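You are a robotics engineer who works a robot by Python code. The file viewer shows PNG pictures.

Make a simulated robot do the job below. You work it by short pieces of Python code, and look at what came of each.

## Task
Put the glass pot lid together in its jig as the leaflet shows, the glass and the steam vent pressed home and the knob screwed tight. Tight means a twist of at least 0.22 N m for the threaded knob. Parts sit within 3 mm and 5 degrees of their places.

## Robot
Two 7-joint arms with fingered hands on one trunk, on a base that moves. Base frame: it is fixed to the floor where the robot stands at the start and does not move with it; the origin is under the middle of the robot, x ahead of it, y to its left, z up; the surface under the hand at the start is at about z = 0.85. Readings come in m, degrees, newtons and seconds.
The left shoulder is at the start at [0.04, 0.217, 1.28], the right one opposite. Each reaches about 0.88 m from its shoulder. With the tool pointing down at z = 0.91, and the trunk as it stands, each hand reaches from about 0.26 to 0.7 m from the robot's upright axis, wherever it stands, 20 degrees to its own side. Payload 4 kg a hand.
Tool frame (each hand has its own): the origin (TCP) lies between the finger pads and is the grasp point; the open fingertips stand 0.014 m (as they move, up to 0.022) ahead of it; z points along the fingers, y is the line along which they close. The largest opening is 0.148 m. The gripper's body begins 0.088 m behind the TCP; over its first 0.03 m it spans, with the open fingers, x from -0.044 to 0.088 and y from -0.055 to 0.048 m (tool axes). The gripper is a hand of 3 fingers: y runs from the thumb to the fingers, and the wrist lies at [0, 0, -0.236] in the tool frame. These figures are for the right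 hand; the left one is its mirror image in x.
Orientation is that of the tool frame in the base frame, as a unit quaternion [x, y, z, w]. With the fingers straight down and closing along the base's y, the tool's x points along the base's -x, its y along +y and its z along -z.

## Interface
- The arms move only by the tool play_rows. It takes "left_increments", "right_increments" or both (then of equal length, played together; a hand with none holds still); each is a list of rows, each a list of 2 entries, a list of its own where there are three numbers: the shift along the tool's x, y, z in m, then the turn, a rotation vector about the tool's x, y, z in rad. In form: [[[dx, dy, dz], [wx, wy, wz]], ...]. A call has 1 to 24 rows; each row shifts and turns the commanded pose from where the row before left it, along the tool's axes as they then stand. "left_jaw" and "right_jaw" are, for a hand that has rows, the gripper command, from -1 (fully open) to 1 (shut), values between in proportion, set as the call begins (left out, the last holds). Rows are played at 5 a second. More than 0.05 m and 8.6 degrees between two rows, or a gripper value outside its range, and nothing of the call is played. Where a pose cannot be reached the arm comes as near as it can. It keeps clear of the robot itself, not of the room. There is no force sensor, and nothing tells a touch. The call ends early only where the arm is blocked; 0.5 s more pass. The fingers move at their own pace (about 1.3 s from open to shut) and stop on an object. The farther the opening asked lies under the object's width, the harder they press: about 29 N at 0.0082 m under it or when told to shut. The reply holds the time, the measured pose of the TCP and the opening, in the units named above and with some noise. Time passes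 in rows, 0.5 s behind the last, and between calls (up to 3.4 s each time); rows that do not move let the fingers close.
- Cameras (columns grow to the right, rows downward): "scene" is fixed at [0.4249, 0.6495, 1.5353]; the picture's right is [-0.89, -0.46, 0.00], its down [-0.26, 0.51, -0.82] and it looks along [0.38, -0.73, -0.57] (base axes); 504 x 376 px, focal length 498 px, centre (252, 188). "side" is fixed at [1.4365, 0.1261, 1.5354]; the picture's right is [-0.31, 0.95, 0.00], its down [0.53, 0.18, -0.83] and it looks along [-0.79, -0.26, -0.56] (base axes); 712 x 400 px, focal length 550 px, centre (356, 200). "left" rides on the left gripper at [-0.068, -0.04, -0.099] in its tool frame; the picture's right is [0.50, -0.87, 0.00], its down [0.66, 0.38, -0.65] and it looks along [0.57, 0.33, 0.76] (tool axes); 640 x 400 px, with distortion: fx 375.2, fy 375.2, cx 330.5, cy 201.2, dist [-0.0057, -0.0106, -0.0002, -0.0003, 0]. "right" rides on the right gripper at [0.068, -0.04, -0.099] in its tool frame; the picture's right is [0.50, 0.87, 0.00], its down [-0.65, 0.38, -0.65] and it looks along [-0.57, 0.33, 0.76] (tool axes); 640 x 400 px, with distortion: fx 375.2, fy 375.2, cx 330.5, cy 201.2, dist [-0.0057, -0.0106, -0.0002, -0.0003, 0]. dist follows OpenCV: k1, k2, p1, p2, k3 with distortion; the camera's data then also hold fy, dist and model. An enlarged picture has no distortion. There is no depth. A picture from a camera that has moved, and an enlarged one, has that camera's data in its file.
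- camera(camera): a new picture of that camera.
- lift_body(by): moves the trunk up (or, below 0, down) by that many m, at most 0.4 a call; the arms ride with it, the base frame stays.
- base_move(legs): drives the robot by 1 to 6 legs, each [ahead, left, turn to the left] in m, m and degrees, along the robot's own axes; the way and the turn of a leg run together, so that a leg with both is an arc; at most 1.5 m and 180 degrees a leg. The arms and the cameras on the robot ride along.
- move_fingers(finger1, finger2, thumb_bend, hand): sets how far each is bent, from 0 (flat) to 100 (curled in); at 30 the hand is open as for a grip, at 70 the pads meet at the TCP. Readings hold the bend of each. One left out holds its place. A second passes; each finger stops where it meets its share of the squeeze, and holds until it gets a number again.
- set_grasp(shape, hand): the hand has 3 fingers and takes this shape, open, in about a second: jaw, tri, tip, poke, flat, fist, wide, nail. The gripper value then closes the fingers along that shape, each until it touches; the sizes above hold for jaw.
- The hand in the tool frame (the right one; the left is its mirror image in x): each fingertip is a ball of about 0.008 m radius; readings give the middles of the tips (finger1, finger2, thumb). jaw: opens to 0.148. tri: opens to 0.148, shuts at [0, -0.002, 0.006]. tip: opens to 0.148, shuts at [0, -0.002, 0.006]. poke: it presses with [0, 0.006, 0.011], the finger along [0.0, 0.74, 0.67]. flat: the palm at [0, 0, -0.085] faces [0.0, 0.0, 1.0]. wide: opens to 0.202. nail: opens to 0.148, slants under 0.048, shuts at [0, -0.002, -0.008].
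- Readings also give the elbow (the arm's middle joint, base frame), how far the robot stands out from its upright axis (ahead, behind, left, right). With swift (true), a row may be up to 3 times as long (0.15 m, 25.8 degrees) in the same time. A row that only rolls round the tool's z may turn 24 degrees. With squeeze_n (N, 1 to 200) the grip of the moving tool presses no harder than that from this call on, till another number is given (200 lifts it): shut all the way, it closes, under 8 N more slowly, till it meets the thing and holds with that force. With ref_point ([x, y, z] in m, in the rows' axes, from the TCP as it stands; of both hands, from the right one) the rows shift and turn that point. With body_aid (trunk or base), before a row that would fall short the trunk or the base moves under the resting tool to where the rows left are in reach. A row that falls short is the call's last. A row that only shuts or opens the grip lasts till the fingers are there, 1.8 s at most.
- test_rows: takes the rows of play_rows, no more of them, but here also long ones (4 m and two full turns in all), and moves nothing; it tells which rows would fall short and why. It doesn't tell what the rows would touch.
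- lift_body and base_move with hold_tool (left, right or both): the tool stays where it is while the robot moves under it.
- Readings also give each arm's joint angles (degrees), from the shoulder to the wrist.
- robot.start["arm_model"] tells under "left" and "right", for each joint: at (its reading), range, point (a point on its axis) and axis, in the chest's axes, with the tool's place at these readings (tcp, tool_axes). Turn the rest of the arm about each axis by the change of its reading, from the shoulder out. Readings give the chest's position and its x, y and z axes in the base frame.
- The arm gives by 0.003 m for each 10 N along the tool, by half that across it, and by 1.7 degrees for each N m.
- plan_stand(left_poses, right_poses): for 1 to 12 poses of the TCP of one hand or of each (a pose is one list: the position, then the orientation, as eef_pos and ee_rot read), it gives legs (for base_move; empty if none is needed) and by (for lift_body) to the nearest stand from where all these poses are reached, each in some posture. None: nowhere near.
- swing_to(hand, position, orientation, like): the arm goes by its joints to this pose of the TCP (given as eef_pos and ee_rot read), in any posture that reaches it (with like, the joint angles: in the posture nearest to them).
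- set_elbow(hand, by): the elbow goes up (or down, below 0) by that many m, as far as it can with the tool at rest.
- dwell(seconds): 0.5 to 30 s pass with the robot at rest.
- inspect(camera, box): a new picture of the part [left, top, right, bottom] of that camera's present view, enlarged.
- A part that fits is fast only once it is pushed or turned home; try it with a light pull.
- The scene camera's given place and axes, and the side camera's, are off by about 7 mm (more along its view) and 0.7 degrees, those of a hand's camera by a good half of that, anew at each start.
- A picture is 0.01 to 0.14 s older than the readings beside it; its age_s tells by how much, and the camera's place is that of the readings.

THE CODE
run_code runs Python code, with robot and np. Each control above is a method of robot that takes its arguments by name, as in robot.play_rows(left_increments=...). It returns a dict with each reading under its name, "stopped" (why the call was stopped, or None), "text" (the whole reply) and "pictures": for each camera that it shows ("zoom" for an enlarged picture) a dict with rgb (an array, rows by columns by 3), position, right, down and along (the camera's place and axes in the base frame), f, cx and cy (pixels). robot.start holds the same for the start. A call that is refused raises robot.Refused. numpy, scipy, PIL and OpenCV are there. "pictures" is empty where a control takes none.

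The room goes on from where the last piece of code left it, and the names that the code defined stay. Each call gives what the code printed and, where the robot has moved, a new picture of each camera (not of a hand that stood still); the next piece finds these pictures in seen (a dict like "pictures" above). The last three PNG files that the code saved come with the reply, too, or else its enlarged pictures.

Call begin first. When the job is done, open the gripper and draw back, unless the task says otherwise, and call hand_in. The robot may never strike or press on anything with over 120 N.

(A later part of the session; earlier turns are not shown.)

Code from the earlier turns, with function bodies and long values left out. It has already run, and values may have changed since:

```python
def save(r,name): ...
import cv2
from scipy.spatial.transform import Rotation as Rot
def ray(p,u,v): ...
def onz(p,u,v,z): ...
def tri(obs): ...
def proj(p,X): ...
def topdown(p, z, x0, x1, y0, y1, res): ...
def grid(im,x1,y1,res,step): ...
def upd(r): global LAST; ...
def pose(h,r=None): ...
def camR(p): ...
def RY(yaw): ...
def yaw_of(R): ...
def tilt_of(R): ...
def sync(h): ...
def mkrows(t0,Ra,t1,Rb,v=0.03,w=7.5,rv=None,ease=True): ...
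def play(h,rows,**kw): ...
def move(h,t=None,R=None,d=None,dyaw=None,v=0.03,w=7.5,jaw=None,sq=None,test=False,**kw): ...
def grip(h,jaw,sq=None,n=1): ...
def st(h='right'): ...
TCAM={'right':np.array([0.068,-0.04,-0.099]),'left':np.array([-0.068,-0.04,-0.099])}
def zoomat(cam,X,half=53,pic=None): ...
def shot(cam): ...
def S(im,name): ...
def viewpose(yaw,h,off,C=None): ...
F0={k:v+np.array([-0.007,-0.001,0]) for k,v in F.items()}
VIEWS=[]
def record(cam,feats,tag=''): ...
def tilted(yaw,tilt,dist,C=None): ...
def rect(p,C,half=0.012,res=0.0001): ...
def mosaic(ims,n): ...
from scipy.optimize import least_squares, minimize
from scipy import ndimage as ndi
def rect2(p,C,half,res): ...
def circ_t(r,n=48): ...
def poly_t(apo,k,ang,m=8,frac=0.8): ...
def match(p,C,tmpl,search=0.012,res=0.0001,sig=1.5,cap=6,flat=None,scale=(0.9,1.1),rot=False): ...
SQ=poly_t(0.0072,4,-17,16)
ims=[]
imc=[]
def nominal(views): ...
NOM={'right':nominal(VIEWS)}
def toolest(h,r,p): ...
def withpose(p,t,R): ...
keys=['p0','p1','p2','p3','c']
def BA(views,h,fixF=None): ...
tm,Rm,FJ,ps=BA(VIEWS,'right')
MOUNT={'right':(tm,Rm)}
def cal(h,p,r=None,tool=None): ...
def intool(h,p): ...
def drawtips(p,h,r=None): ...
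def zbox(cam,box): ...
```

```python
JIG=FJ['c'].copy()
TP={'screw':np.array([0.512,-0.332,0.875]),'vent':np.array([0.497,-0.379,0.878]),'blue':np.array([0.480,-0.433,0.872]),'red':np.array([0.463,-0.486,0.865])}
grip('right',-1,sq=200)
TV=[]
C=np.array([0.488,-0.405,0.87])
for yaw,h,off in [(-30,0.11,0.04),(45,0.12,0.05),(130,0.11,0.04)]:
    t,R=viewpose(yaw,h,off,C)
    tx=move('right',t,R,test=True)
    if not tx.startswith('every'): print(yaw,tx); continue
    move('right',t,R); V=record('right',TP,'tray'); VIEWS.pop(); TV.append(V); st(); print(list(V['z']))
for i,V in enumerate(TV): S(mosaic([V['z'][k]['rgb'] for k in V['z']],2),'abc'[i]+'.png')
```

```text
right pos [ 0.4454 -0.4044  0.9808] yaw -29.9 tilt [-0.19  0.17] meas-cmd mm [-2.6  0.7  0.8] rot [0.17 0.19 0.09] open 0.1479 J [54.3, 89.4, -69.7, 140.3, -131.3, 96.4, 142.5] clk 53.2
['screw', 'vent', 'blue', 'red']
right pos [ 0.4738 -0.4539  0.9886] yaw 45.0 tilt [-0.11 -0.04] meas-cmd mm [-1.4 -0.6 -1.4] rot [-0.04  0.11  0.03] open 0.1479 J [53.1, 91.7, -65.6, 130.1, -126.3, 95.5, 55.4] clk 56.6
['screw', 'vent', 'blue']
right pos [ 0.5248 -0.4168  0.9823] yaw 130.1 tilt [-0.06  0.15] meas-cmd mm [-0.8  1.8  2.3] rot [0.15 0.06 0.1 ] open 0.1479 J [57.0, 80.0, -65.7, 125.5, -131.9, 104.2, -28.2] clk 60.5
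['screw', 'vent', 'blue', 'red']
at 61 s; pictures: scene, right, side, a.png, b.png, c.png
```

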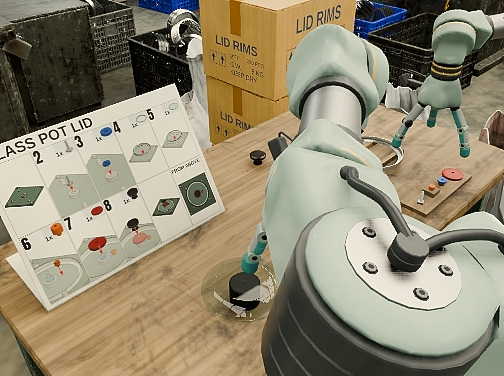

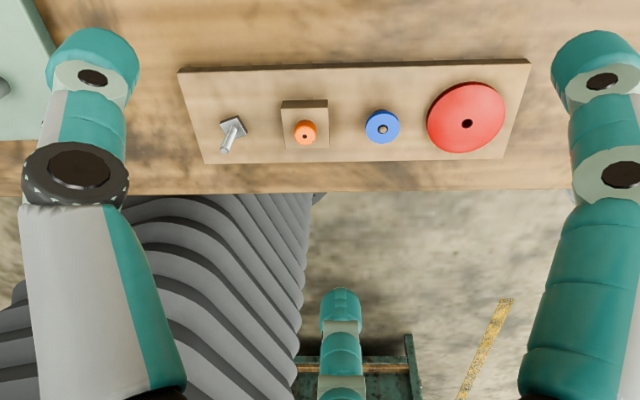

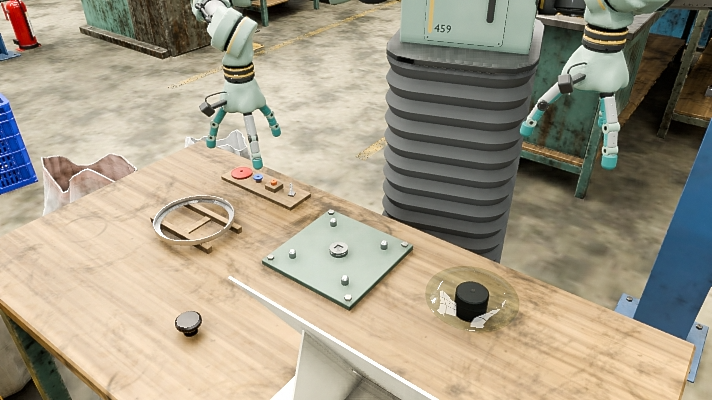

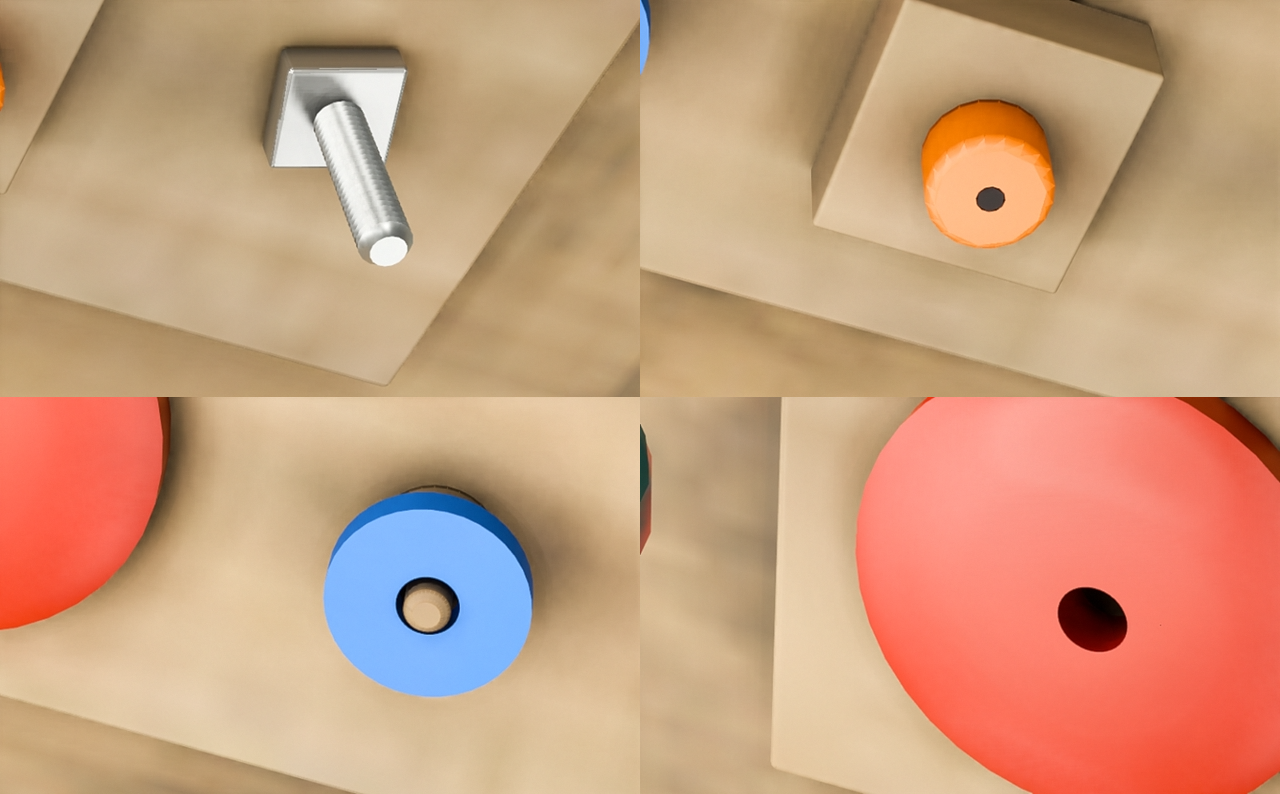

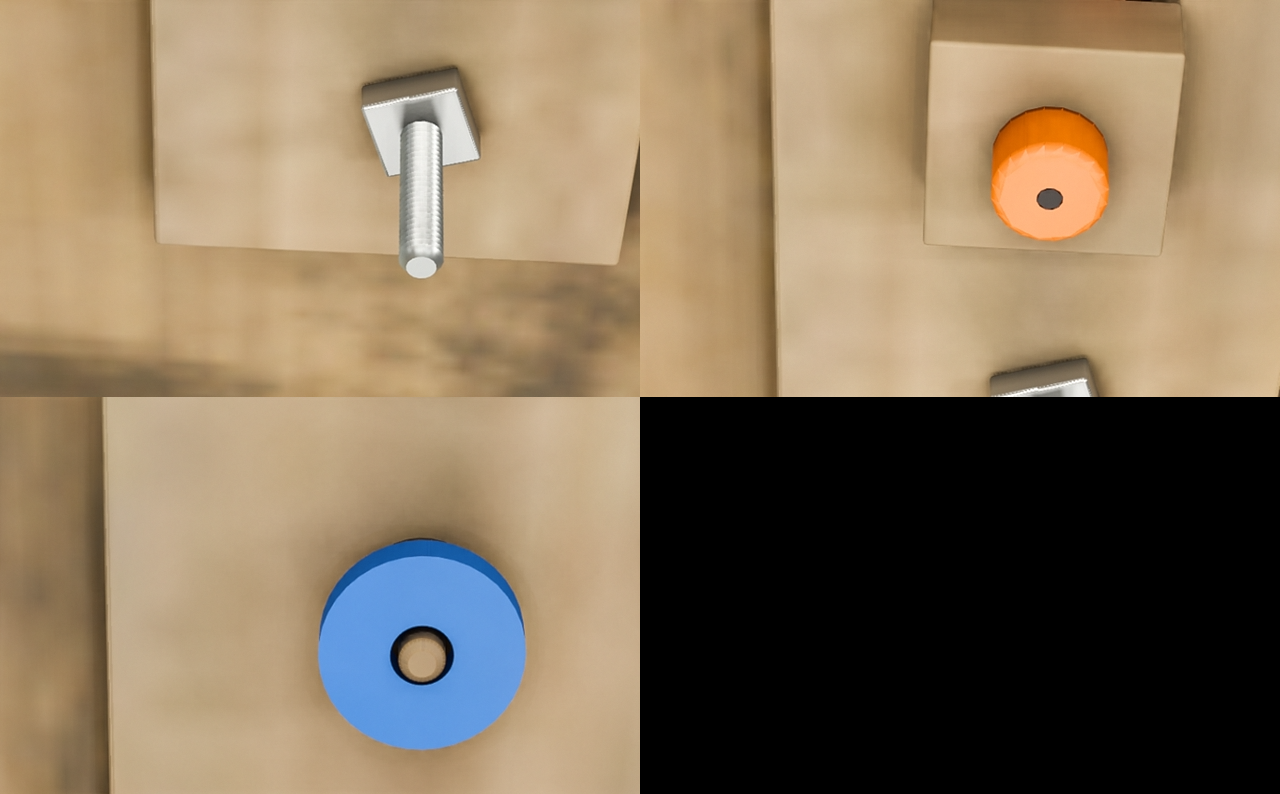

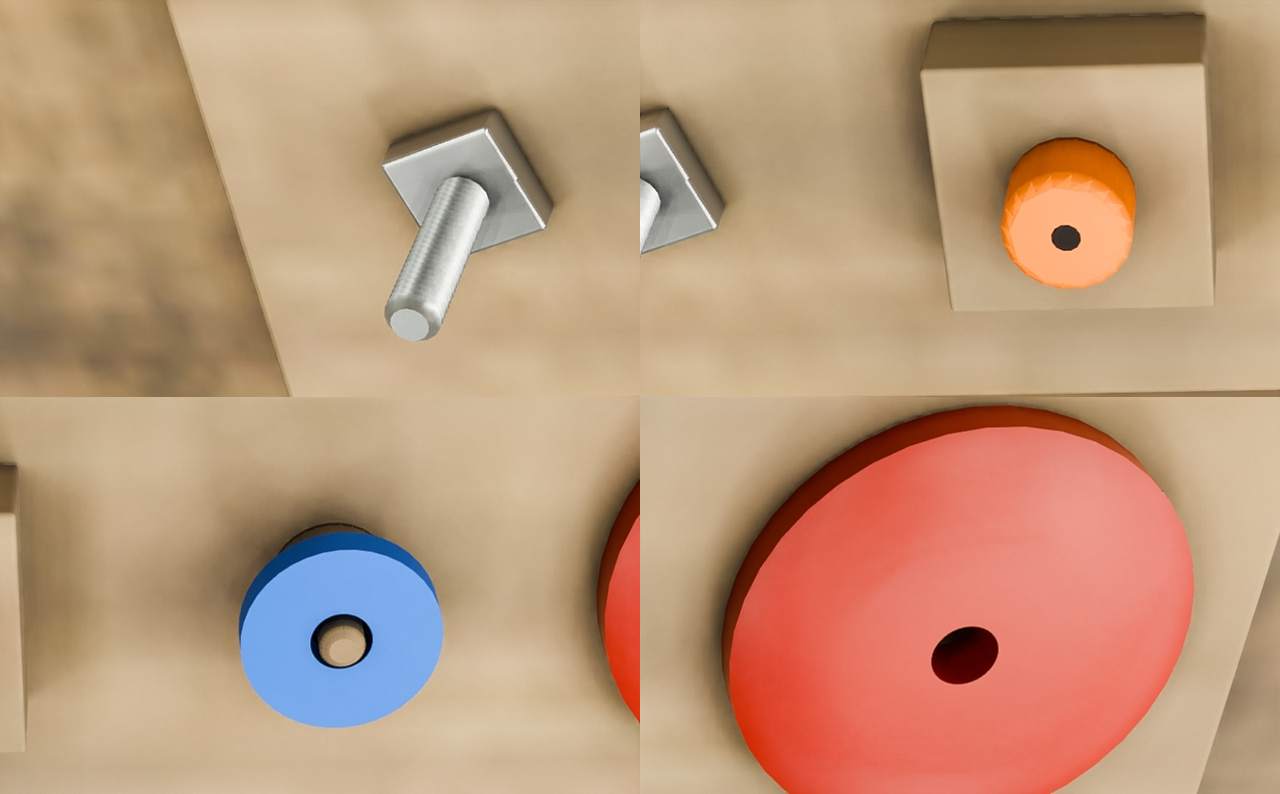

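```python
def cz(V,k): return cal(V['cam'],V['z'][k],V['r'])
A,B,Cc=TV
T={}
T['screw']=tri([(cz(A,'screw'),388,251),(cz(B,'screw'),421.5,267),(cz(Cc,'screw'),409,324.5)])
T['vent']=tri([(cz(A,'vent'),990.5-640,199),(cz(B,'vent'),1049.5-640,199),(cz(Cc,'vent'),1066-640,237.5)])
T['blue']=tri([(cz(A,'blue'),428,605-397),(cz(B,'blue'),422,655.5-397),(cz(Cc,'blue'),341.5,641-397)])
T['red']=tri([(cz(A,'red'),1092.5-640,619.5-397),(cz(Cc,'red'),965-640,655-397)])
for k in T: print(k,T[k])
# head corner, tray corner, block corner
print('head corner',tri([(cz(A,'screw'),407,69),(cz(B,'screw'),480,160),(cz(Cc,'screw'),545,229)]))
print('tray corner',tri([(cz(A,'screw'),386,384),(cz(B,'screw'),157,243)]))
print('block',tri([(cz(A,'vent'),1055-640,292),(cz(B,'vent'),925-640,243),(cz(Cc,'vent'),922-640,69)]))
ims=[]
for V in TV:
    s=T['screw'][0]; ims.append(rect2(cz(V,'screw'),np.array([s[0],s[1],0.8635]),0.015,0.0001)[0])
for V in TV:
    ims.append(rect2(cz(V,'blue'),T['blue'][0],0.015,0.0001)[0])
for V in TV:
    ims.append(rect2(cz(V,'vent'),T['vent'][0],0.015,0.0001)[0])
S(mosaic(ims,3),'a.png')
```

```text
screw (array([ 0.5063, -0.3329,  0.8906]), [0.0002, 0.0003, 0.0003])
vent (array([ 0.4938, -0.3818,  0.8808]), [0.0001, 0.0002, 0.0002])
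blue (array([ 0.4782, -0.4293,  0.8736]), [0.0001, 0.0002, 0.0001])
red (array([ 0.4612, -0.4815,  0.8689]), [0.0, 0.0])
head corner (array([ 0.4984, -0.3319,  0.8661]), [0.0047, 0.003, 0.0075])
tray corner (array([ 0.5513, -0.317 ,  0.8591]), [0.0001, 0.0001])
block (array([ 0.5124, -0.3723,  0.8711]), [0.0002, 0.0002, 0.0001])
at 61 s; pictures: a.png
```

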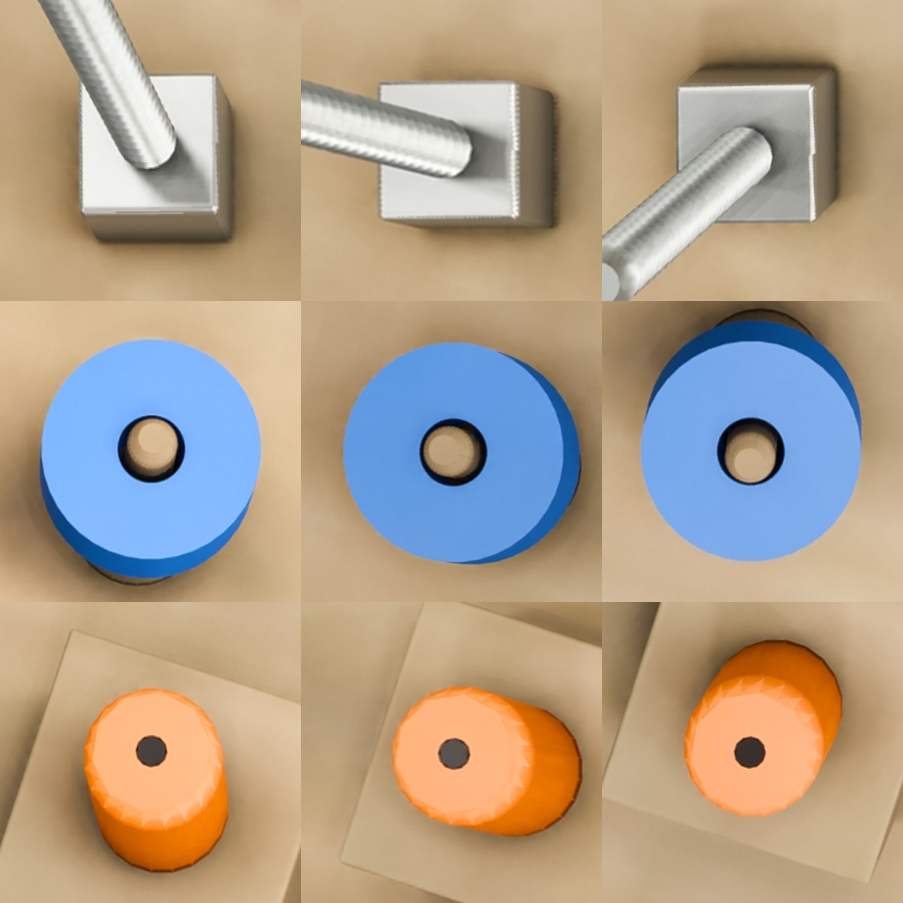

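```python
ALONG={'right':np.array([-0.566,0.329,0.756]),'left':np.array([0.566,0.329,0.756])}
def viewpose(yaw,h,off,C=None,hand='right'):
    C=JIG if C is None else C
    R=RY(yaw); a=R.apply(ALONG[hand]*[1,1,0]); a/=np.linalg.norm(a)
    return C-a*off+np.array([0,0,h]),R
def lookpose(hand,C,az,el,dist,offax=21,roll=0):
    # camera at azimuth az / elevation el from C, camera under the tool axis; target offax deg from tool axis
    az,el=np.radians([az,el]); los=-np.array([np.cos(az)*np.cos(el),np.sin(az)*np.cos(el),np.sin(el)])
    up=np.array([0,0,1.])-los*los[2]; up/=np.linalg.norm(up)
    up=Rot.from_rotvec(los*np.radians(roll)).apply(up)
    a=ALONG[hand]*[1,1,0]; a/=np.linalg.norm(a); o=np.radians(offax); z=np.array([0,0,1.])
    lt=z*np.cos(o)+a*np.sin(o); ut=a*np.cos(o)-z*np.sin(o)
    R=Rot.from_matrix(np.stack([los,up,np.cross(los,up)],1)@np.stack([lt,ut,np.cross(lt,ut)],1).T)
    return np.array(C)-los*dist-R.apply(TCAM[hand]),R
LV=[]
Fj={k:FJ[k] for k in keys}
move('left',[0.58,0.10,1.08],RY(70))
for t,R in [viewpose(70,0.13,0.07,hand='left'),viewpose(140,0.13,0.07,hand='left'),viewpose(210,0.13,0.06,hand='left'),lookpose('left',JIG,130,70,0.26,41),lookpose('left',JIG,110,35,0.28,35)]:
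    print(t,R.apply([0,0,1]))
    tx=move('left',t,R,test=True)
    if not tx.startswith('every'): print(tx); continue
    move('left',t,R); V=record('left',Fj); VIEWS.pop(); LV.append(V); st('left'); print(list(V['z']))
S(mosaic([V['full']['rgb'] for V in LV],2),'a.png')
```

```text
[ 0.7196 -0.1195  1.0038] [ 0.  0. -1.]
left pos [ 0.7178 -0.1188  1.0052] yaw 70.0 tilt [-0.13  0.19] meas-cmd mm [-1.8  0.7  1.4] rot [0.19 0.13 0.05] open 0.1478 J [86.4, -6.1, -91.0, 61.4, -126.6, 106.2, 13.9] clk 67.3
['p0', 'p1', 'p2', 'p3', 'c']
[ 0.6421 -0.0985  1.0038] [ 0.  0. -1.]
left pos [ 0.6384 -0.0975  1.0056] yaw 139.9 tilt [0.05 0.47] meas-cmd mm [-3.7  1.   1.8] rot [ 0.47 -0.05 -0.13] open 0.1478 J [79.0, 1.4, -81.9, 87.4, -142.6, 120.2, 93.4] clk 70.7
['p0', 'p1', 'p2', 'p3', 'c']
[ 0.6058 -0.1642  1.0038] [ 0.  0. -1.]
left pos [ 0.6025 -0.1649  1.0059] yaw -150.1 tilt [-0.53  0.21] meas-cmd mm [-3.3 -0.7  2.1] rot [ 0.21  0.53 -0.09] open 0.1478 J [75.2, -9.0, -78.1, 83.1, -151.9, 127.7, 163.3] clk 73.9
['p0', 'p1', 'p2', 'p3', 'c']
[ 0.6329 -0.1257  0.9974] [-0.2304  0.2745 -0.9336]
left pos [ 0.6308 -0.1237  0.9979] yaw 162.1 tilt [-13.29  15.68] meas-cmd mm [-2.1  2.   0.5] rot [-0.01  0.05  0.17] open 0.1478 J [86.1, -16.6, -96.5, 53.6, -129.0, 129.2, 94.6] clk 77.7
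['p0', 'p1', 'p2', 'p3', 'c']
[ 0.6239 -0.0504  0.9683] [ 0.117  -0.3214 -0.9397]
left pos [ 0.6216 -0.0491  0.969 ] yaw 141.8 tilt [  6.57 -18.33] meas-cmd mm [-2.3  1.3  0.7] rot [0.09 0.16 0.07] open 0.1478 J [66.9, 20.8, -77.3, 111.8, -144.8, 98.7, 106.5] clk 81.2
['p0', 'p1', 'p2', 'p3', 'c']
at 81 s; pictures: scene, left, side, a.png
```

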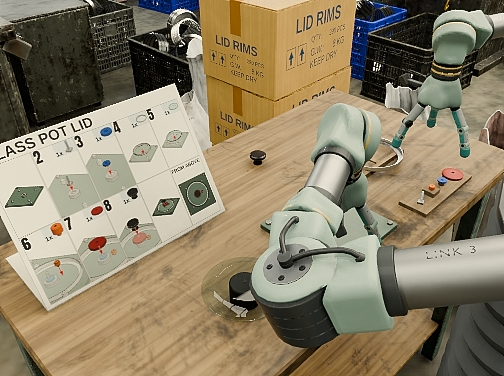

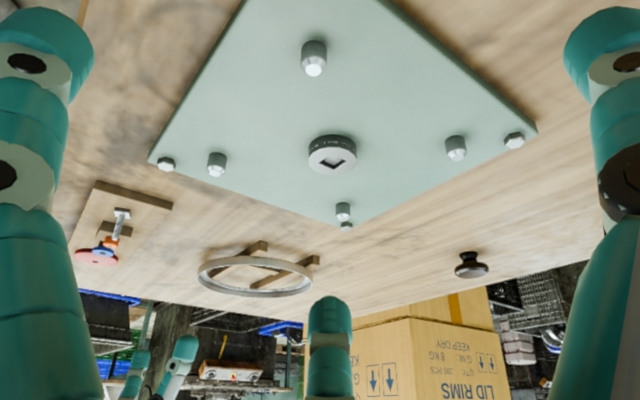

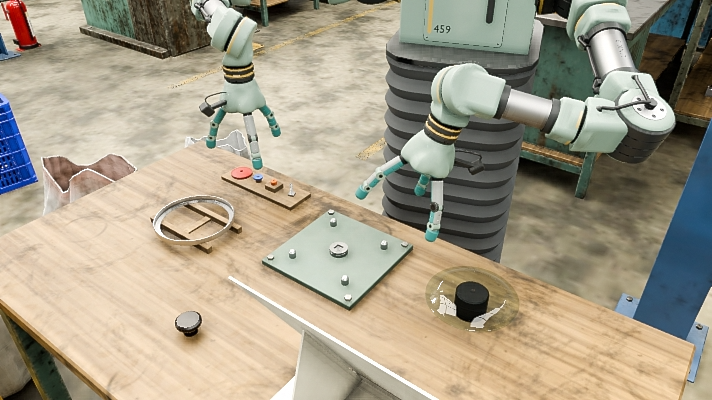

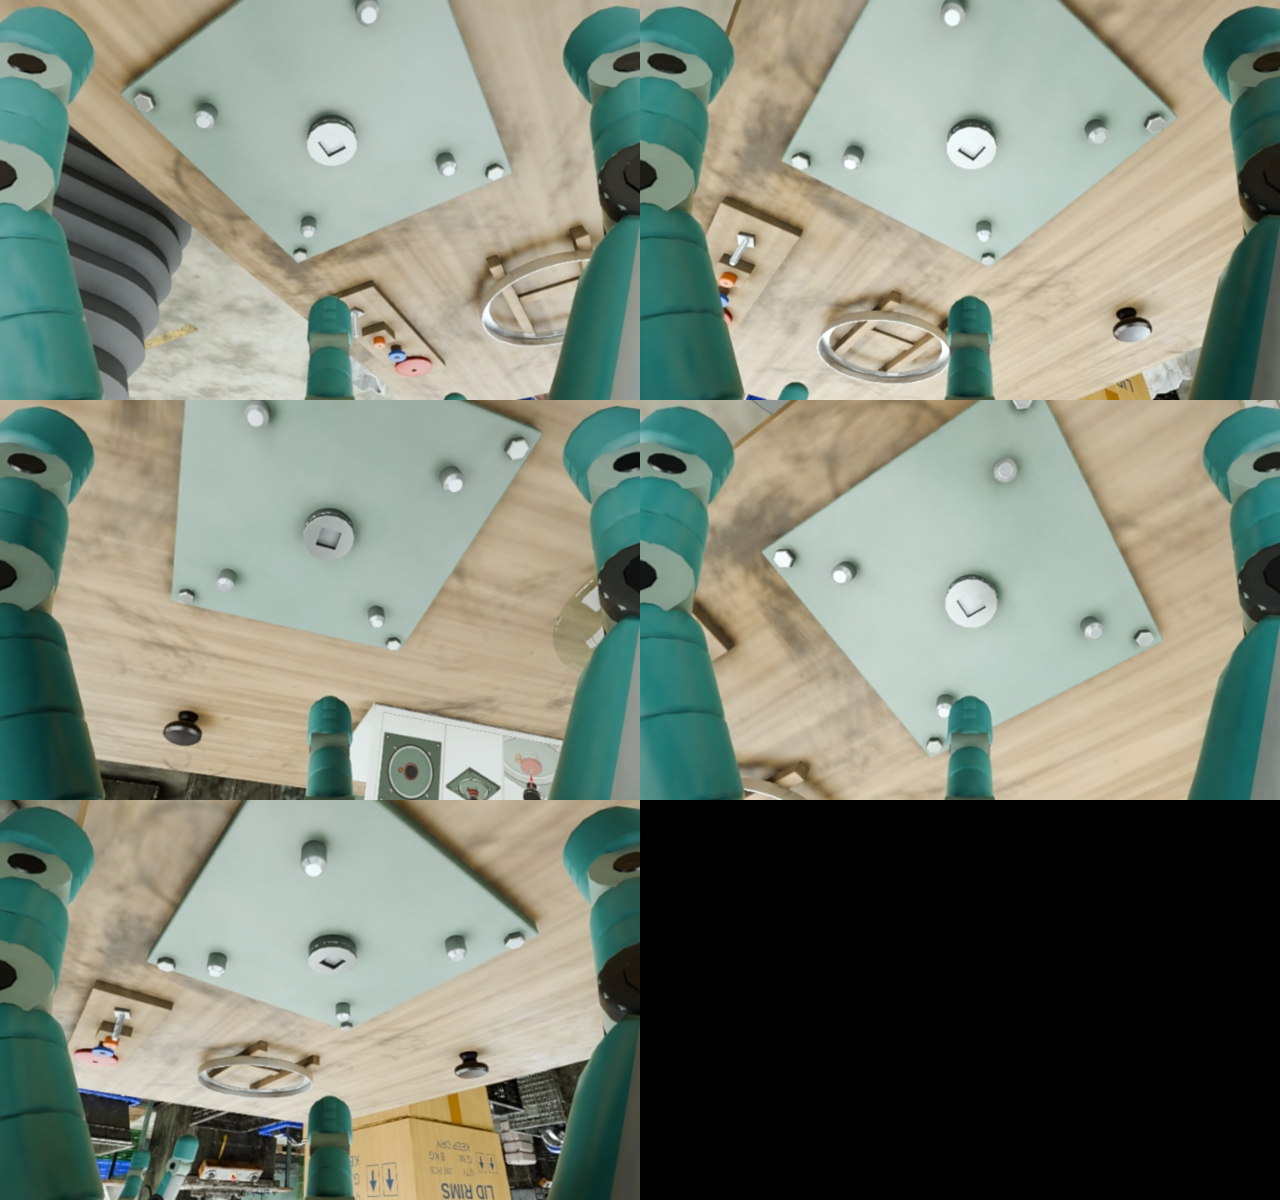

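```python
SQ=poly_t(0.0072,4,-18.1,16)
ims=[]
for V in LV:
    V['obs']={}
    for k in keys[:4]:
        m=match(V['z'][k],FJ[k],circ_t(0.0039),search=0.012,flat=0.003,sig=1.5); V['obs'][k]=m; ims.append(m['vis'])
    m=match(V['z']['c'],FJ['c'],SQ,search=0.012,sig=1.5); V['obs']['c']=m; ims.append(cv2.resize(m['vis'],(120,120)))
S(mosaic(ims,5),'a.png')
NOM['left']=nominal(LV)
del LV[3]['obs']['p3']
tm,Rm,_,ps=BA(LV,'left',fixF=FJ); MOUNT['left']=(tm,Rm); print(tm)
S(drawtips(shot('left'),'left'),'b.png')
# side camera
SZ={};ims=[]
sp=shot('side')
for k in keys:
    SZ[k]=zoomat('side',FJ[k],half=59,pic=sp)
    m=match(SZ[k],FJ[k],circ_t(0.0039) if k!='c' else SQ,search=0.014,flat=0.003 if k!='c' else None,sig=2.5); SZ[k]['uv']=m['uv']; ims.append(m['vis']); print(k,(m['X']-FJ[k])*1000)
S(mosaic(ims,5),'c.png')
```

```text
nom t [-0.0686 -0.0396 -0.0999] sd mm [0.6441 1.0394 0.5767] rot sd [0.1184 0.063  0.0655]
[[ 0.4998 -0.8661 -0.0002]
 [ 0.6545  0.3778 -0.6549]
 [ 0.5673  0.3272  0.7557]]
pix rms 0.9506875819710617 mount d [ 3.4808  1.0159  6.2269 -2.7422  6.3938  0.7618] sd [0.2669 0.2781 0.2678 0.9795 1.0249 0.7395]
feat sd [1000. 1000. 1000.]
eef-true [-0.2 -0.6 -0.7] [-0.    0.14  0.01] cam-true [ 0.2 -0.  -0.3] [-0.08  0.04 -0.01] cmd-true [ 1.6 -1.3 -2.1] [-0.19  0.01 -0.04]
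eef-true [-1.1 -0.4  0.2] [ 0.19 -0.05 -0.01] cam-true [ 0.7 -0.   0.1] [ 0.02  0.06 -0.03] cmd-true [ 2.6 -1.4 -1.7] [-0.28  0.    0.12]
eef-true [-0.4 -0.8  0.6] [ 0.04  0.03 -0.11] cam-true [-0.5 -0.3  0.6] [ 0.02 -0.07  0.02] cmd-true [ 2.9 -0.1 -1.5] [-0.17 -0.5  -0.01]
eef-true [ 0.8  0.9 -0.5] [-0.04 -0.02  0.11] cam-true [-0.1 -0.4  0.2] [0.04 0.01 0.02] cmd-true [ 2.9 -1.2 -1. ] [-0.03 -0.06 -0.05]
eef-true [0.3 0.4 0.3] [-0.04 -0.   -0.  ] cam-true [-0.1 -0.4 -0.4] [ 0.08  0.04 -0.01] cmd-true [ 2.6 -0.9 -0.3] [-0.12 -0.17 -0.08]
[-0.0651 -0.0386 -0.0937]
p0 [9.8773 6.2556 0.    ]
p1 [9.2917 5.0826 0.    ]
p2 [8.3562 5.2207 0.    ]
p3 [9.0438 6.4435 0.    ]
c [8.7432 5.6824 0.    ]
at 81 s; pictures: a.png, b.png, c.png
```

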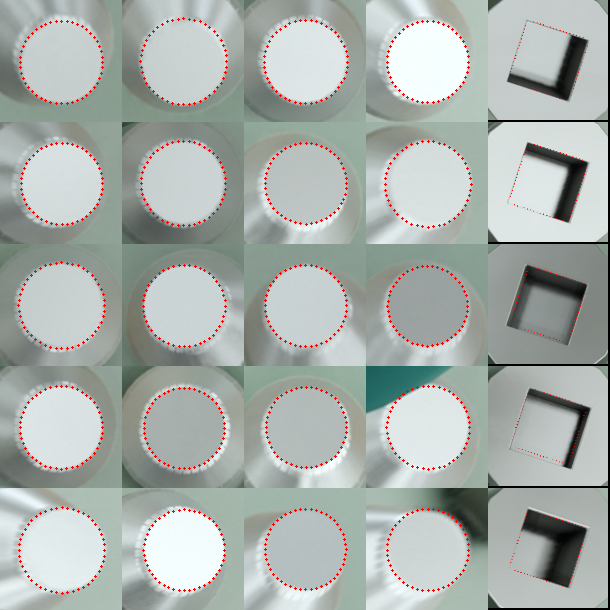

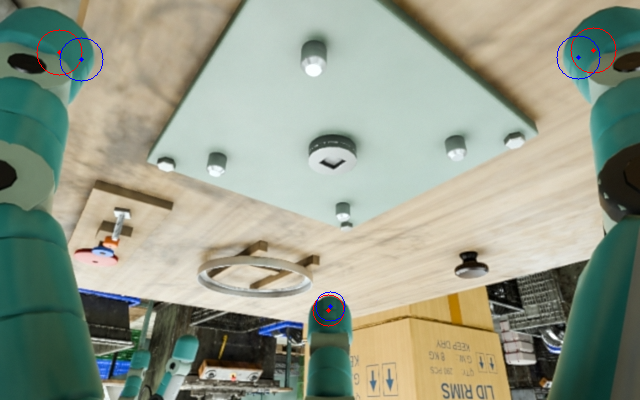

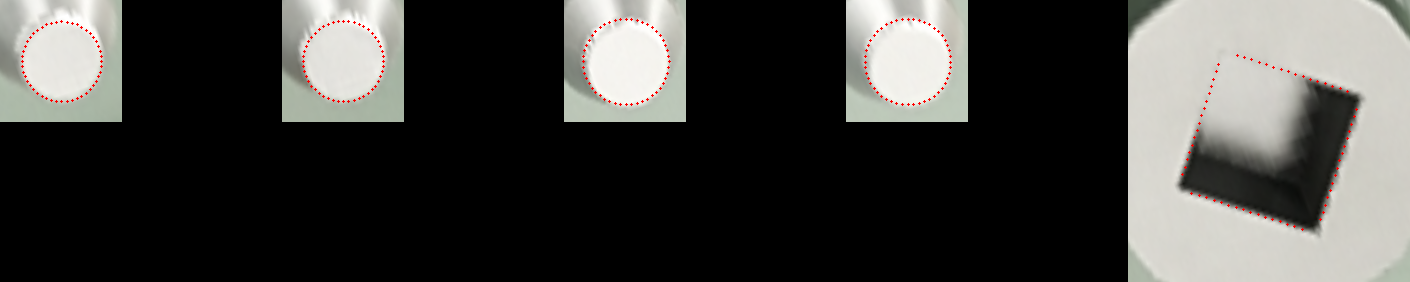

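```python
def pnp(obs,sp=0.007,sr=0.012,px=0.7):
    # obs: list of (pic, X, uv), all with the same prior camera pose
    p0=obs[0][0]; t0=np.array(p0['position']); Rr=Rot.from_matrix(camR(p0))
    def res(x):
        t=t0+x[:3]*sp; R=Rot.from_rotvec(x[3:]*sr)*Rr
        return np.concatenate([(proj(withpose(p,t,R),X)[0]-uv)/px for p,X,uv in obs]+[x])
    o=least_squares(res,np.zeros(6))
    return t0+o.x[:3]*sp,Rot.from_rotvec(o.x[3:]*sr)*Rr,o.fun[:-6].reshape(-1,2)*px
obs=[(SZ[k],FJ[k],SZ[k]['uv']) for k in keys]; ims=[]
for k,r_ in (('vent',0.0016),('blue',0.011),('red',0.0033)):
    z=zoomat('side',T[k][0],half=59,pic=sp)
    m=match(z,T[k][0]+[0.011,0.007,0],circ_t(r_),search=0.005,sig=2.5); ims.append(m['vis']); obs.append((z,T[k][0],m['uv'])); print(k,(m['X']-T[k][0])*1000)
t,R,e=pnp(obs); SIDE=(t,R); print(t-sp['position'],e)
S(mosaic(ims,3),'a.png')
def side(p): return withpose(p,*SIDE)
grip('left',1,sq=10)
t,R=lookpose('left',JIG+[0,0,0.005],108,16,0.33,20); print(t,R.apply([0,0,1]))
tx=move('left',t,R,test=True); print(tx)
if tx.startswith('every'):
    move('left',t,R,v=0.02,w=5); upd(robot.dwell(seconds=0.5)); st('left'); print(LAST['left_elbow'])
```

```text
vent [12.1416  8.7469  0.    ]
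blue [12.4875  9.268   0.    ]
red [13.0036 10.2035  0.    ]
[-0.0024  0.0007  0.002 ] [[-0.0561  0.3523]
 [ 0.1542 -0.3123]
 [ 0.0734 -0.3934]
 [ 0.0173 -0.061 ]
 [-0.1959  0.6428]
 [-0.1345 -0.1022]
 [ 0.2095  0.0063]
 [-0.0688 -0.1373]]
[0.6065 0.0169 0.9754] [ 0.25   -0.7694 -0.5878]
every row is in reach
left fingertips at the last pose, as now bent (base frame): [[0.6, 0.013, 0.97], [0.608, 0.009, 0.978], [0.612, 0.018, 0.97]]
left pos [0.6041 0.0174 0.9762] yaw 152.7 tilt [ 14.35 -43.93] meas-cmd mm [-2.4  0.5  0.8] rot [0.19 0.17 0.16] open 0.0 J [38.7, 45.2, -57.2, 124.4, -130.5, 56.6, 96.6] clk 90.1
[0.4027, 0.4367, 1.0788]
at 90 s; pictures: scene, left, side, a.png
```

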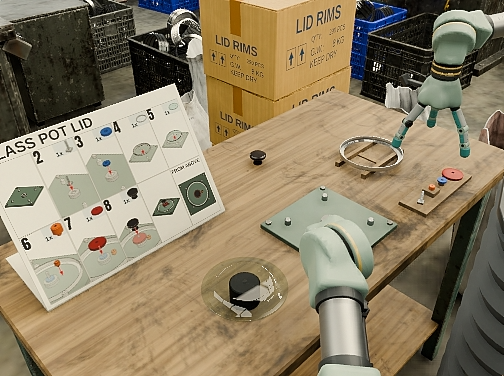

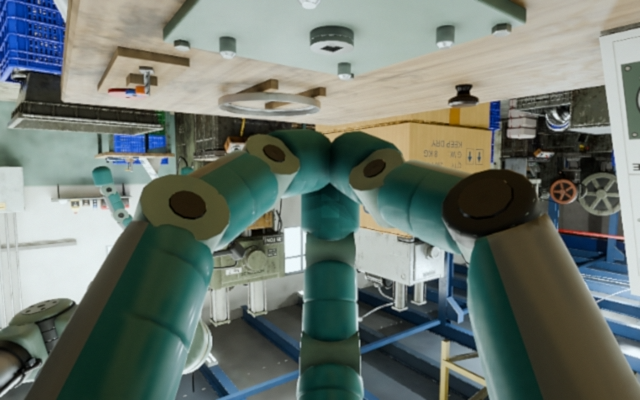

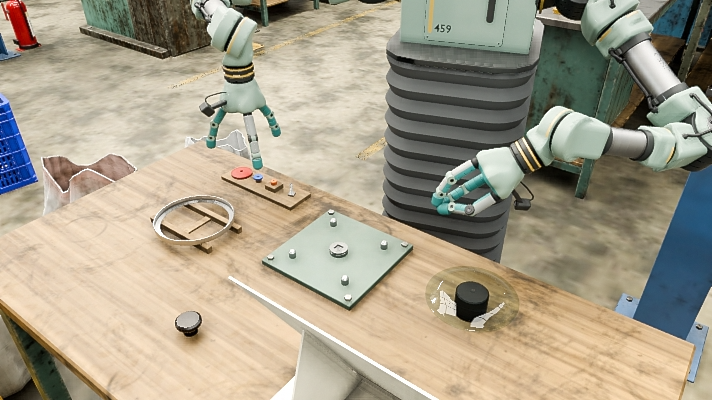

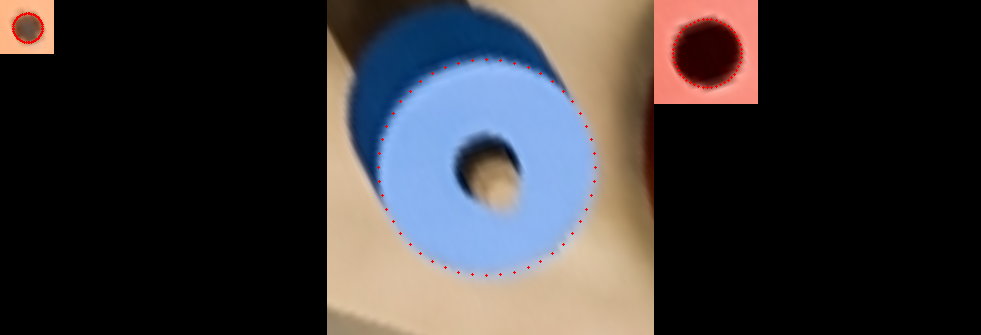

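```python
OBS=lookpose('left',JIG+[0,0,0.005],108,16,0.33,25)
move('left',*OBS,v=0.02,w=5)
SCREW=T['screw'][0].copy()
print(move('right',[SCREW[0],SCREW[1],0.95],RY(130),test=True))
move('right',[SCREW[0],SCREW[1],0.95],RY(130),jaw=0.6)
upd(robot.dwell(seconds=0.5)); st()
def up(p): return (p['rgb'] if isinstance(p,dict) else p)[::-1,::-1].copy()
def lcam(X,half=53):
    p=cal('left',shot('left')); z=zoomat('left',X,half,pic=p); return cal('left',z)
def rcam(X,half=53):
    p=cal('right',shot('right')); z=zoomat('right',X,half,pic=p); return cal('right',z)
def scam(X,half=59):
    return side(zoomat('side',X,half,pic=side(sp)))
S(up(lcam(JIG)),'a.png'); S(up(lcam(SCREW+[0,0,0.03],80)),'b.png'); S(scam(SCREW+[0,0,0.03]),'c.png')
```

```text
every row is in reach
right fingertips at the last pose, as now bent (base frame): [[0.519, -0.413, 0.945], [0.428, -0.304, 0.946], [0.568, -0.279, 0.946]]
right pos [ 0.505  -0.3318  0.9518] yaw 130.1 tilt [-0.06  0.15] meas-cmd mm [-1.3  1.1  1.8] rot [0.15 0.06 0.1 ] open 0.0304 J [57.4, 69.8, -72.6, 135.4, -141.1, 106.8, -9.9] clk 93.3
at 93 s; pictures: scene, right, left, side, a.png, b.png, c.png
```

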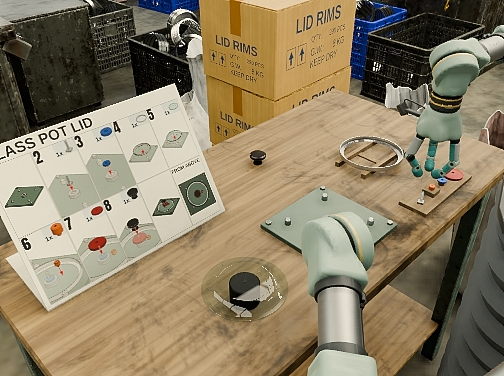

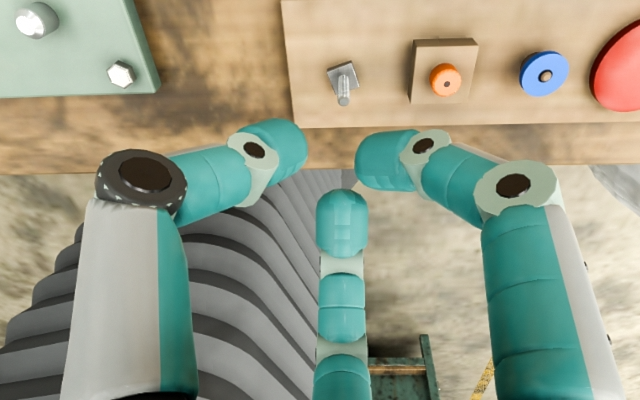

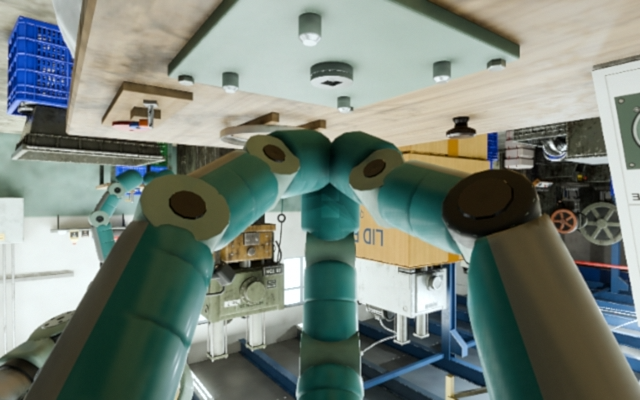

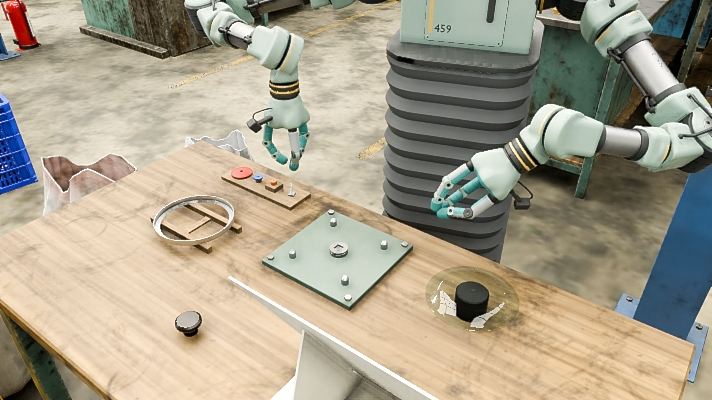

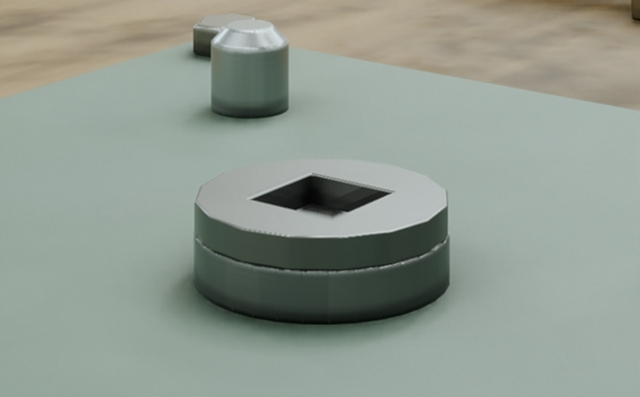

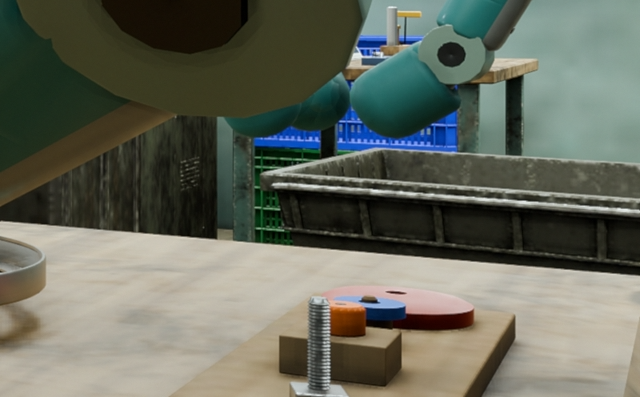

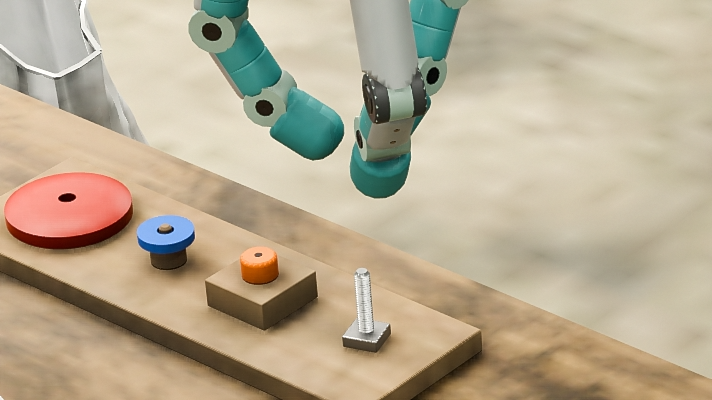

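```python
move('right',[JIG[0],JIG[1],0.95],RY(108))
move('right',[JIG[0],JIG[1],0.905],RY(108))
upd(robot.dwell(seconds=0.5)); st()
def prof(h='right',half=70,dz=0):
    t,R=pose(h); p=lcam(t+[0,0,dz],half); im=p['rgb'].copy()
    for X in LAST[h+'_fingertips']:
        W=t+R.apply(X); u,v=proj(p,W)[0]; dist=np.linalg.norm(W-p['position'])
        cv2.circle(im,(int(u),int(v)),int(0.008/dist*p['f']),(255,0,0),1); cv2.circle(im,(int(u),int(v)),2,(255,0,0),-1)
    u,v=proj(p,t)[0]; cv2.drawMarker(im,(int(u),int(v)),(255,255,0))
    return up(im)
ims=[prof()]
for sh in ['tip','nail']:
    move('right',[JIG[0],JIG[1],0.93])
    r=upd(robot.set_grasp(shape=sh,hand='right')); print(sh,r['right_opening'],r['right_fingertips'],r['right_bend'])
    for j in (0.6,0.9):
        grip('right',j); move('right',[JIG[0],JIG[1],0.905]); upd(robot.dwell(seconds=0.5)); print(j,LAST['right_opening'],LAST['right_fingertips'],LAST['right_bend']); ims.append(prof())
S(mosaic(ims,2),'a.png')
```

```text
right pos [ 0.6638 -0.1618  0.9079] yaw 108.1 tilt [-0.37  0.27] meas-cmd mm [-2.   2.6  2.9] rot [0.27 0.37 0.14] open 0.0268 J [64.7, 32.0, -77.5, 99.8, -147.7, 112.2, 10.2] clk 97.7
tip 0.1377 [[0.0696, 0.0394, 0.0057], [-0.0694, 0.0395, 0.0067], [0.0004, -0.0811, 0.006]] [31.0, 31.0, 33.0]
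0.6 0.0294 [[0.0189, 0.0111, 0.0058], [-0.0193, 0.0112, 0.006], [0.0002, -0.0217, 0.0063]] [62.0, 62.0, 62.0]
0.9 0.0062 [[0.0099, 0.0059, 0.0064], [-0.0103, 0.0059, 0.006], [-0.0002, -0.0124, 0.0057]] [68.0, 68.0, 68.0]
nail 0.1412 [[0.0697, 0.04, 0.0072], [-0.0698, 0.0396, 0.0072], [0.0001, -0.0828, 0.0059]] [31.0, 31.0, 32.0]
0.6 0.0299 [[0.02, 0.0111, -0.0084], [-0.0192, 0.0113, -0.0084], [-0.0004, -0.0234, -0.0083]] [67.0, 67.0, 55.0]
0.9 0.0073 [[0.0095, 0.0062, -0.0077], [-0.01, 0.0044, -0.0079], [-0.0007, -0.0117, -0.0082]] [73.0, 73.0, 61.0]
at 114 s; pictures: scene, right, side, a.png
```

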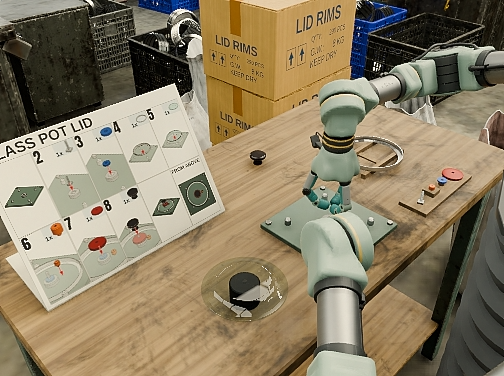

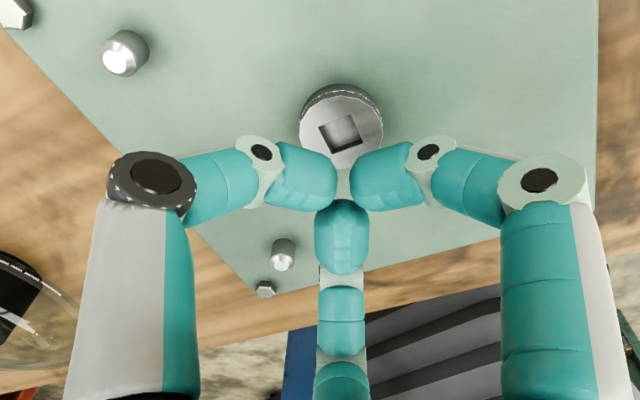

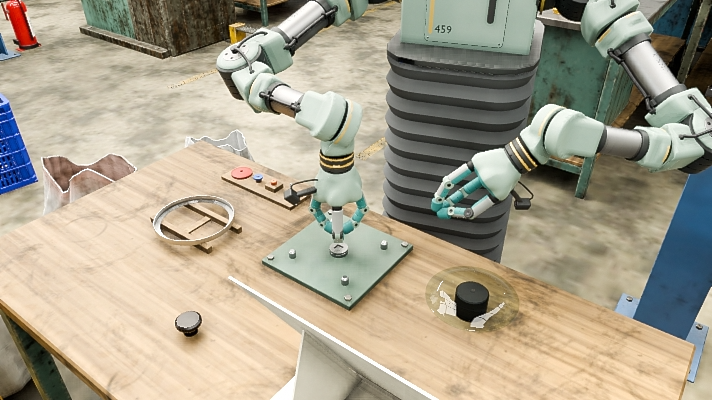

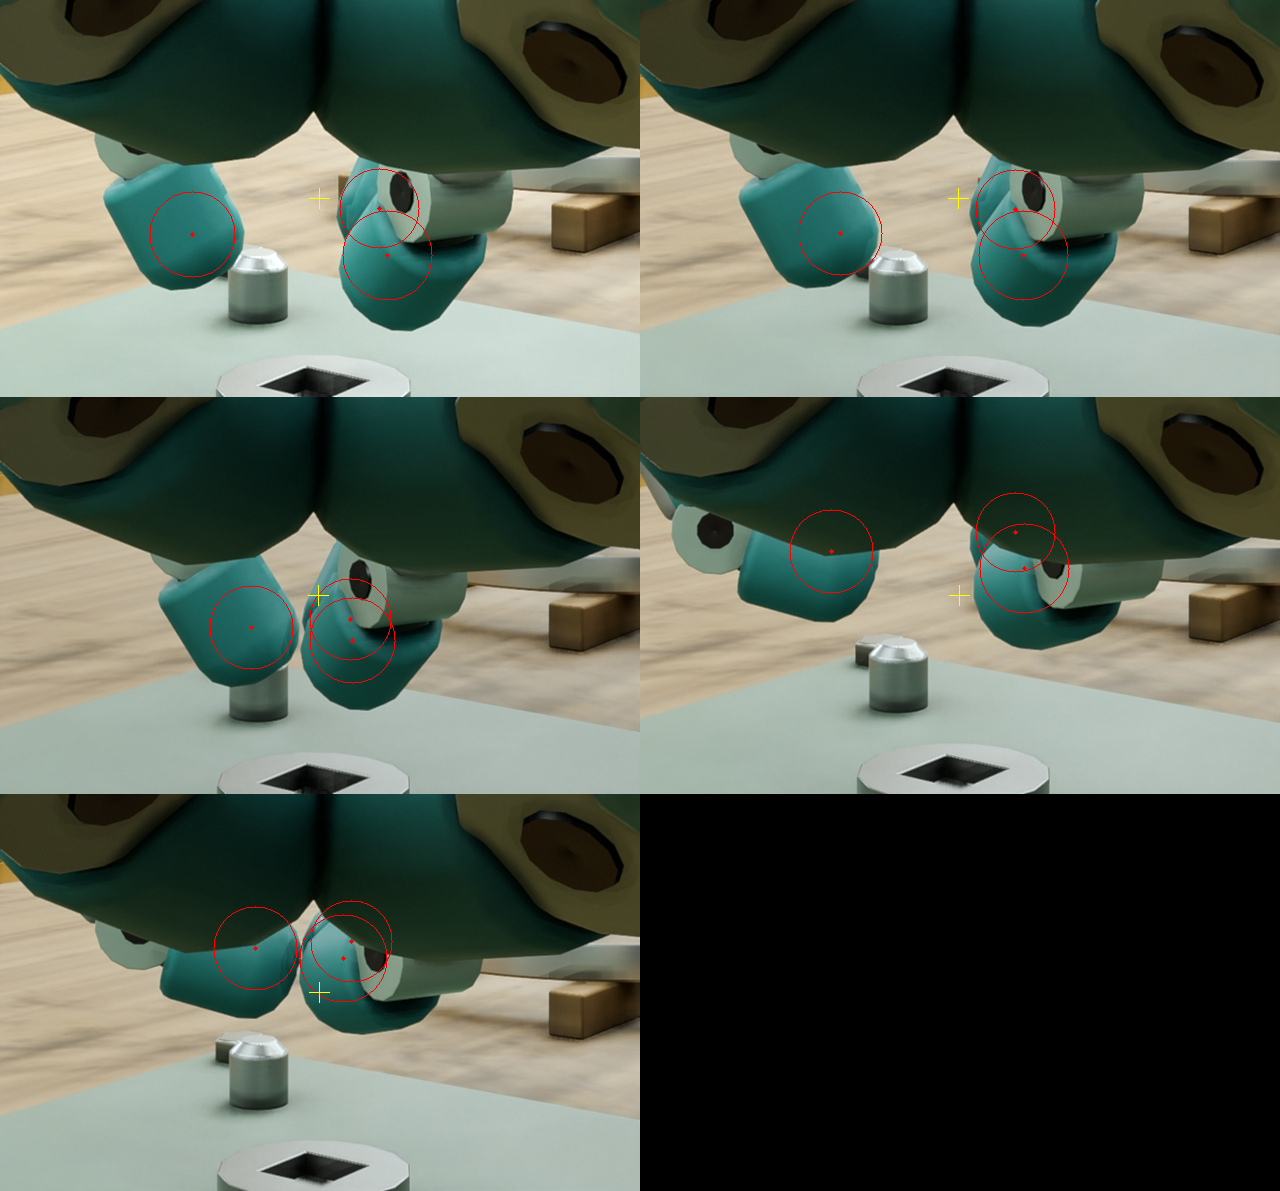

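```python
move('right',[JIG[0],JIG[1],0.95])
upd(robot.set_grasp(shape='jaw',hand='right'))
grip('right',0.55,sq=200)
grip('left',0.0)
FEAT={k:(FJ[k],dict(tmpl=circ_t(0.0039),flat=0.003,sig=1.3)) for k in keys[:4]}
FEAT['c']=(FJ['c'],dict(tmpl=SQ,sig=1.5))
FEAT['vent']=(T['vent'][0],dict(tmpl=circ_t(0.0016),sig=1.3,flat=0.001))
FEAT['blue']=(T['blue'][0],dict(tmpl=circ_t(0.011,96),sig=1.3))
FEAT['screw']=(T['screw'][0],dict(tmpl=circ_t(0.00175),sig=1.0,flat=0.0012))
FEAT['red']=(T['red'][0],dict(tmpl=circ_t(0.0033),sig=1.3))
def locate(h,ks,show=None,minscore=0.35,search=0.003,verbose=True):
    upd(robot.dwell(seconds=0.5)); p=cal(h,shot(h)); obs=[];ims=[];used=[]
    for k in ks:
        X,kw=FEAT[k]; z=zoomat(h,X,pic=p)
        if z is None: continue
        z=cal(h,z,tool=p['tool']); m=match(z,X,search=search,**kw); ims.append(cv2.resize(m['vis'],(160,160)))
        if m['score']>minscore: obs.append((z,X,m['uv'])); used.append((k,round(m['score'],2)))
    if show and ims: S(mosaic(ims,len(ims)),show)
    if not obs: print('no features'); return p['tool']
    t,R,e=pnp(obs,sp=0.00055,sr=0.0012,px=1.0)
    tm,Rm=MOUNT[h]; Rt=R*Rm.inv(); tt=t-Rt.apply(tm)
    if verbose: print(h,'located',tt,'yaw %.2f'%yaw_of(Rt),'tilt',tilt_of(Rt).round(2),'vs reading mm',((tt-p['tool'][0])*1000).round(2),used,'res px',np.abs(e).max().round(1))
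    return tt,Rt
OFF=np.array([0.0016,-0.0012,-0.0016])
move('right',np.array([SCREW[0],SCREW[1],0.95])+OFF,RY(68.1))
move('right',np.array([SCREW[0],SCREW[1],0.915])+OFF,v=0.015)
tt,Rt=locate('right',['screw','vent','blue'],'a.png'); st()
print('err mm',(SCREW-tt)*1000)
```

```text
right located [ 0.5058 -0.3351  0.9143] yaw 68.19 tilt [0.06 0.08] vs reading mm [-1.09 -0.81 -0.04] [('vent', np.float64(1.0))] res px 0.2
right pos [ 0.5071 -0.335   0.9147] yaw 68.2 tilt [0.19 0.13] meas-cmd mm [-0.8 -0.9  1.3] rot [ 0.13 -0.19  0.14] open 0.0339 J [43.2, 67.5, -62.5, 132.3, -147.8, 107.5, 48.3] clk 124.9
err mm [  0.565    2.2241 -23.7085]
at 125 s; pictures: scene, right, left, side, a.png
```

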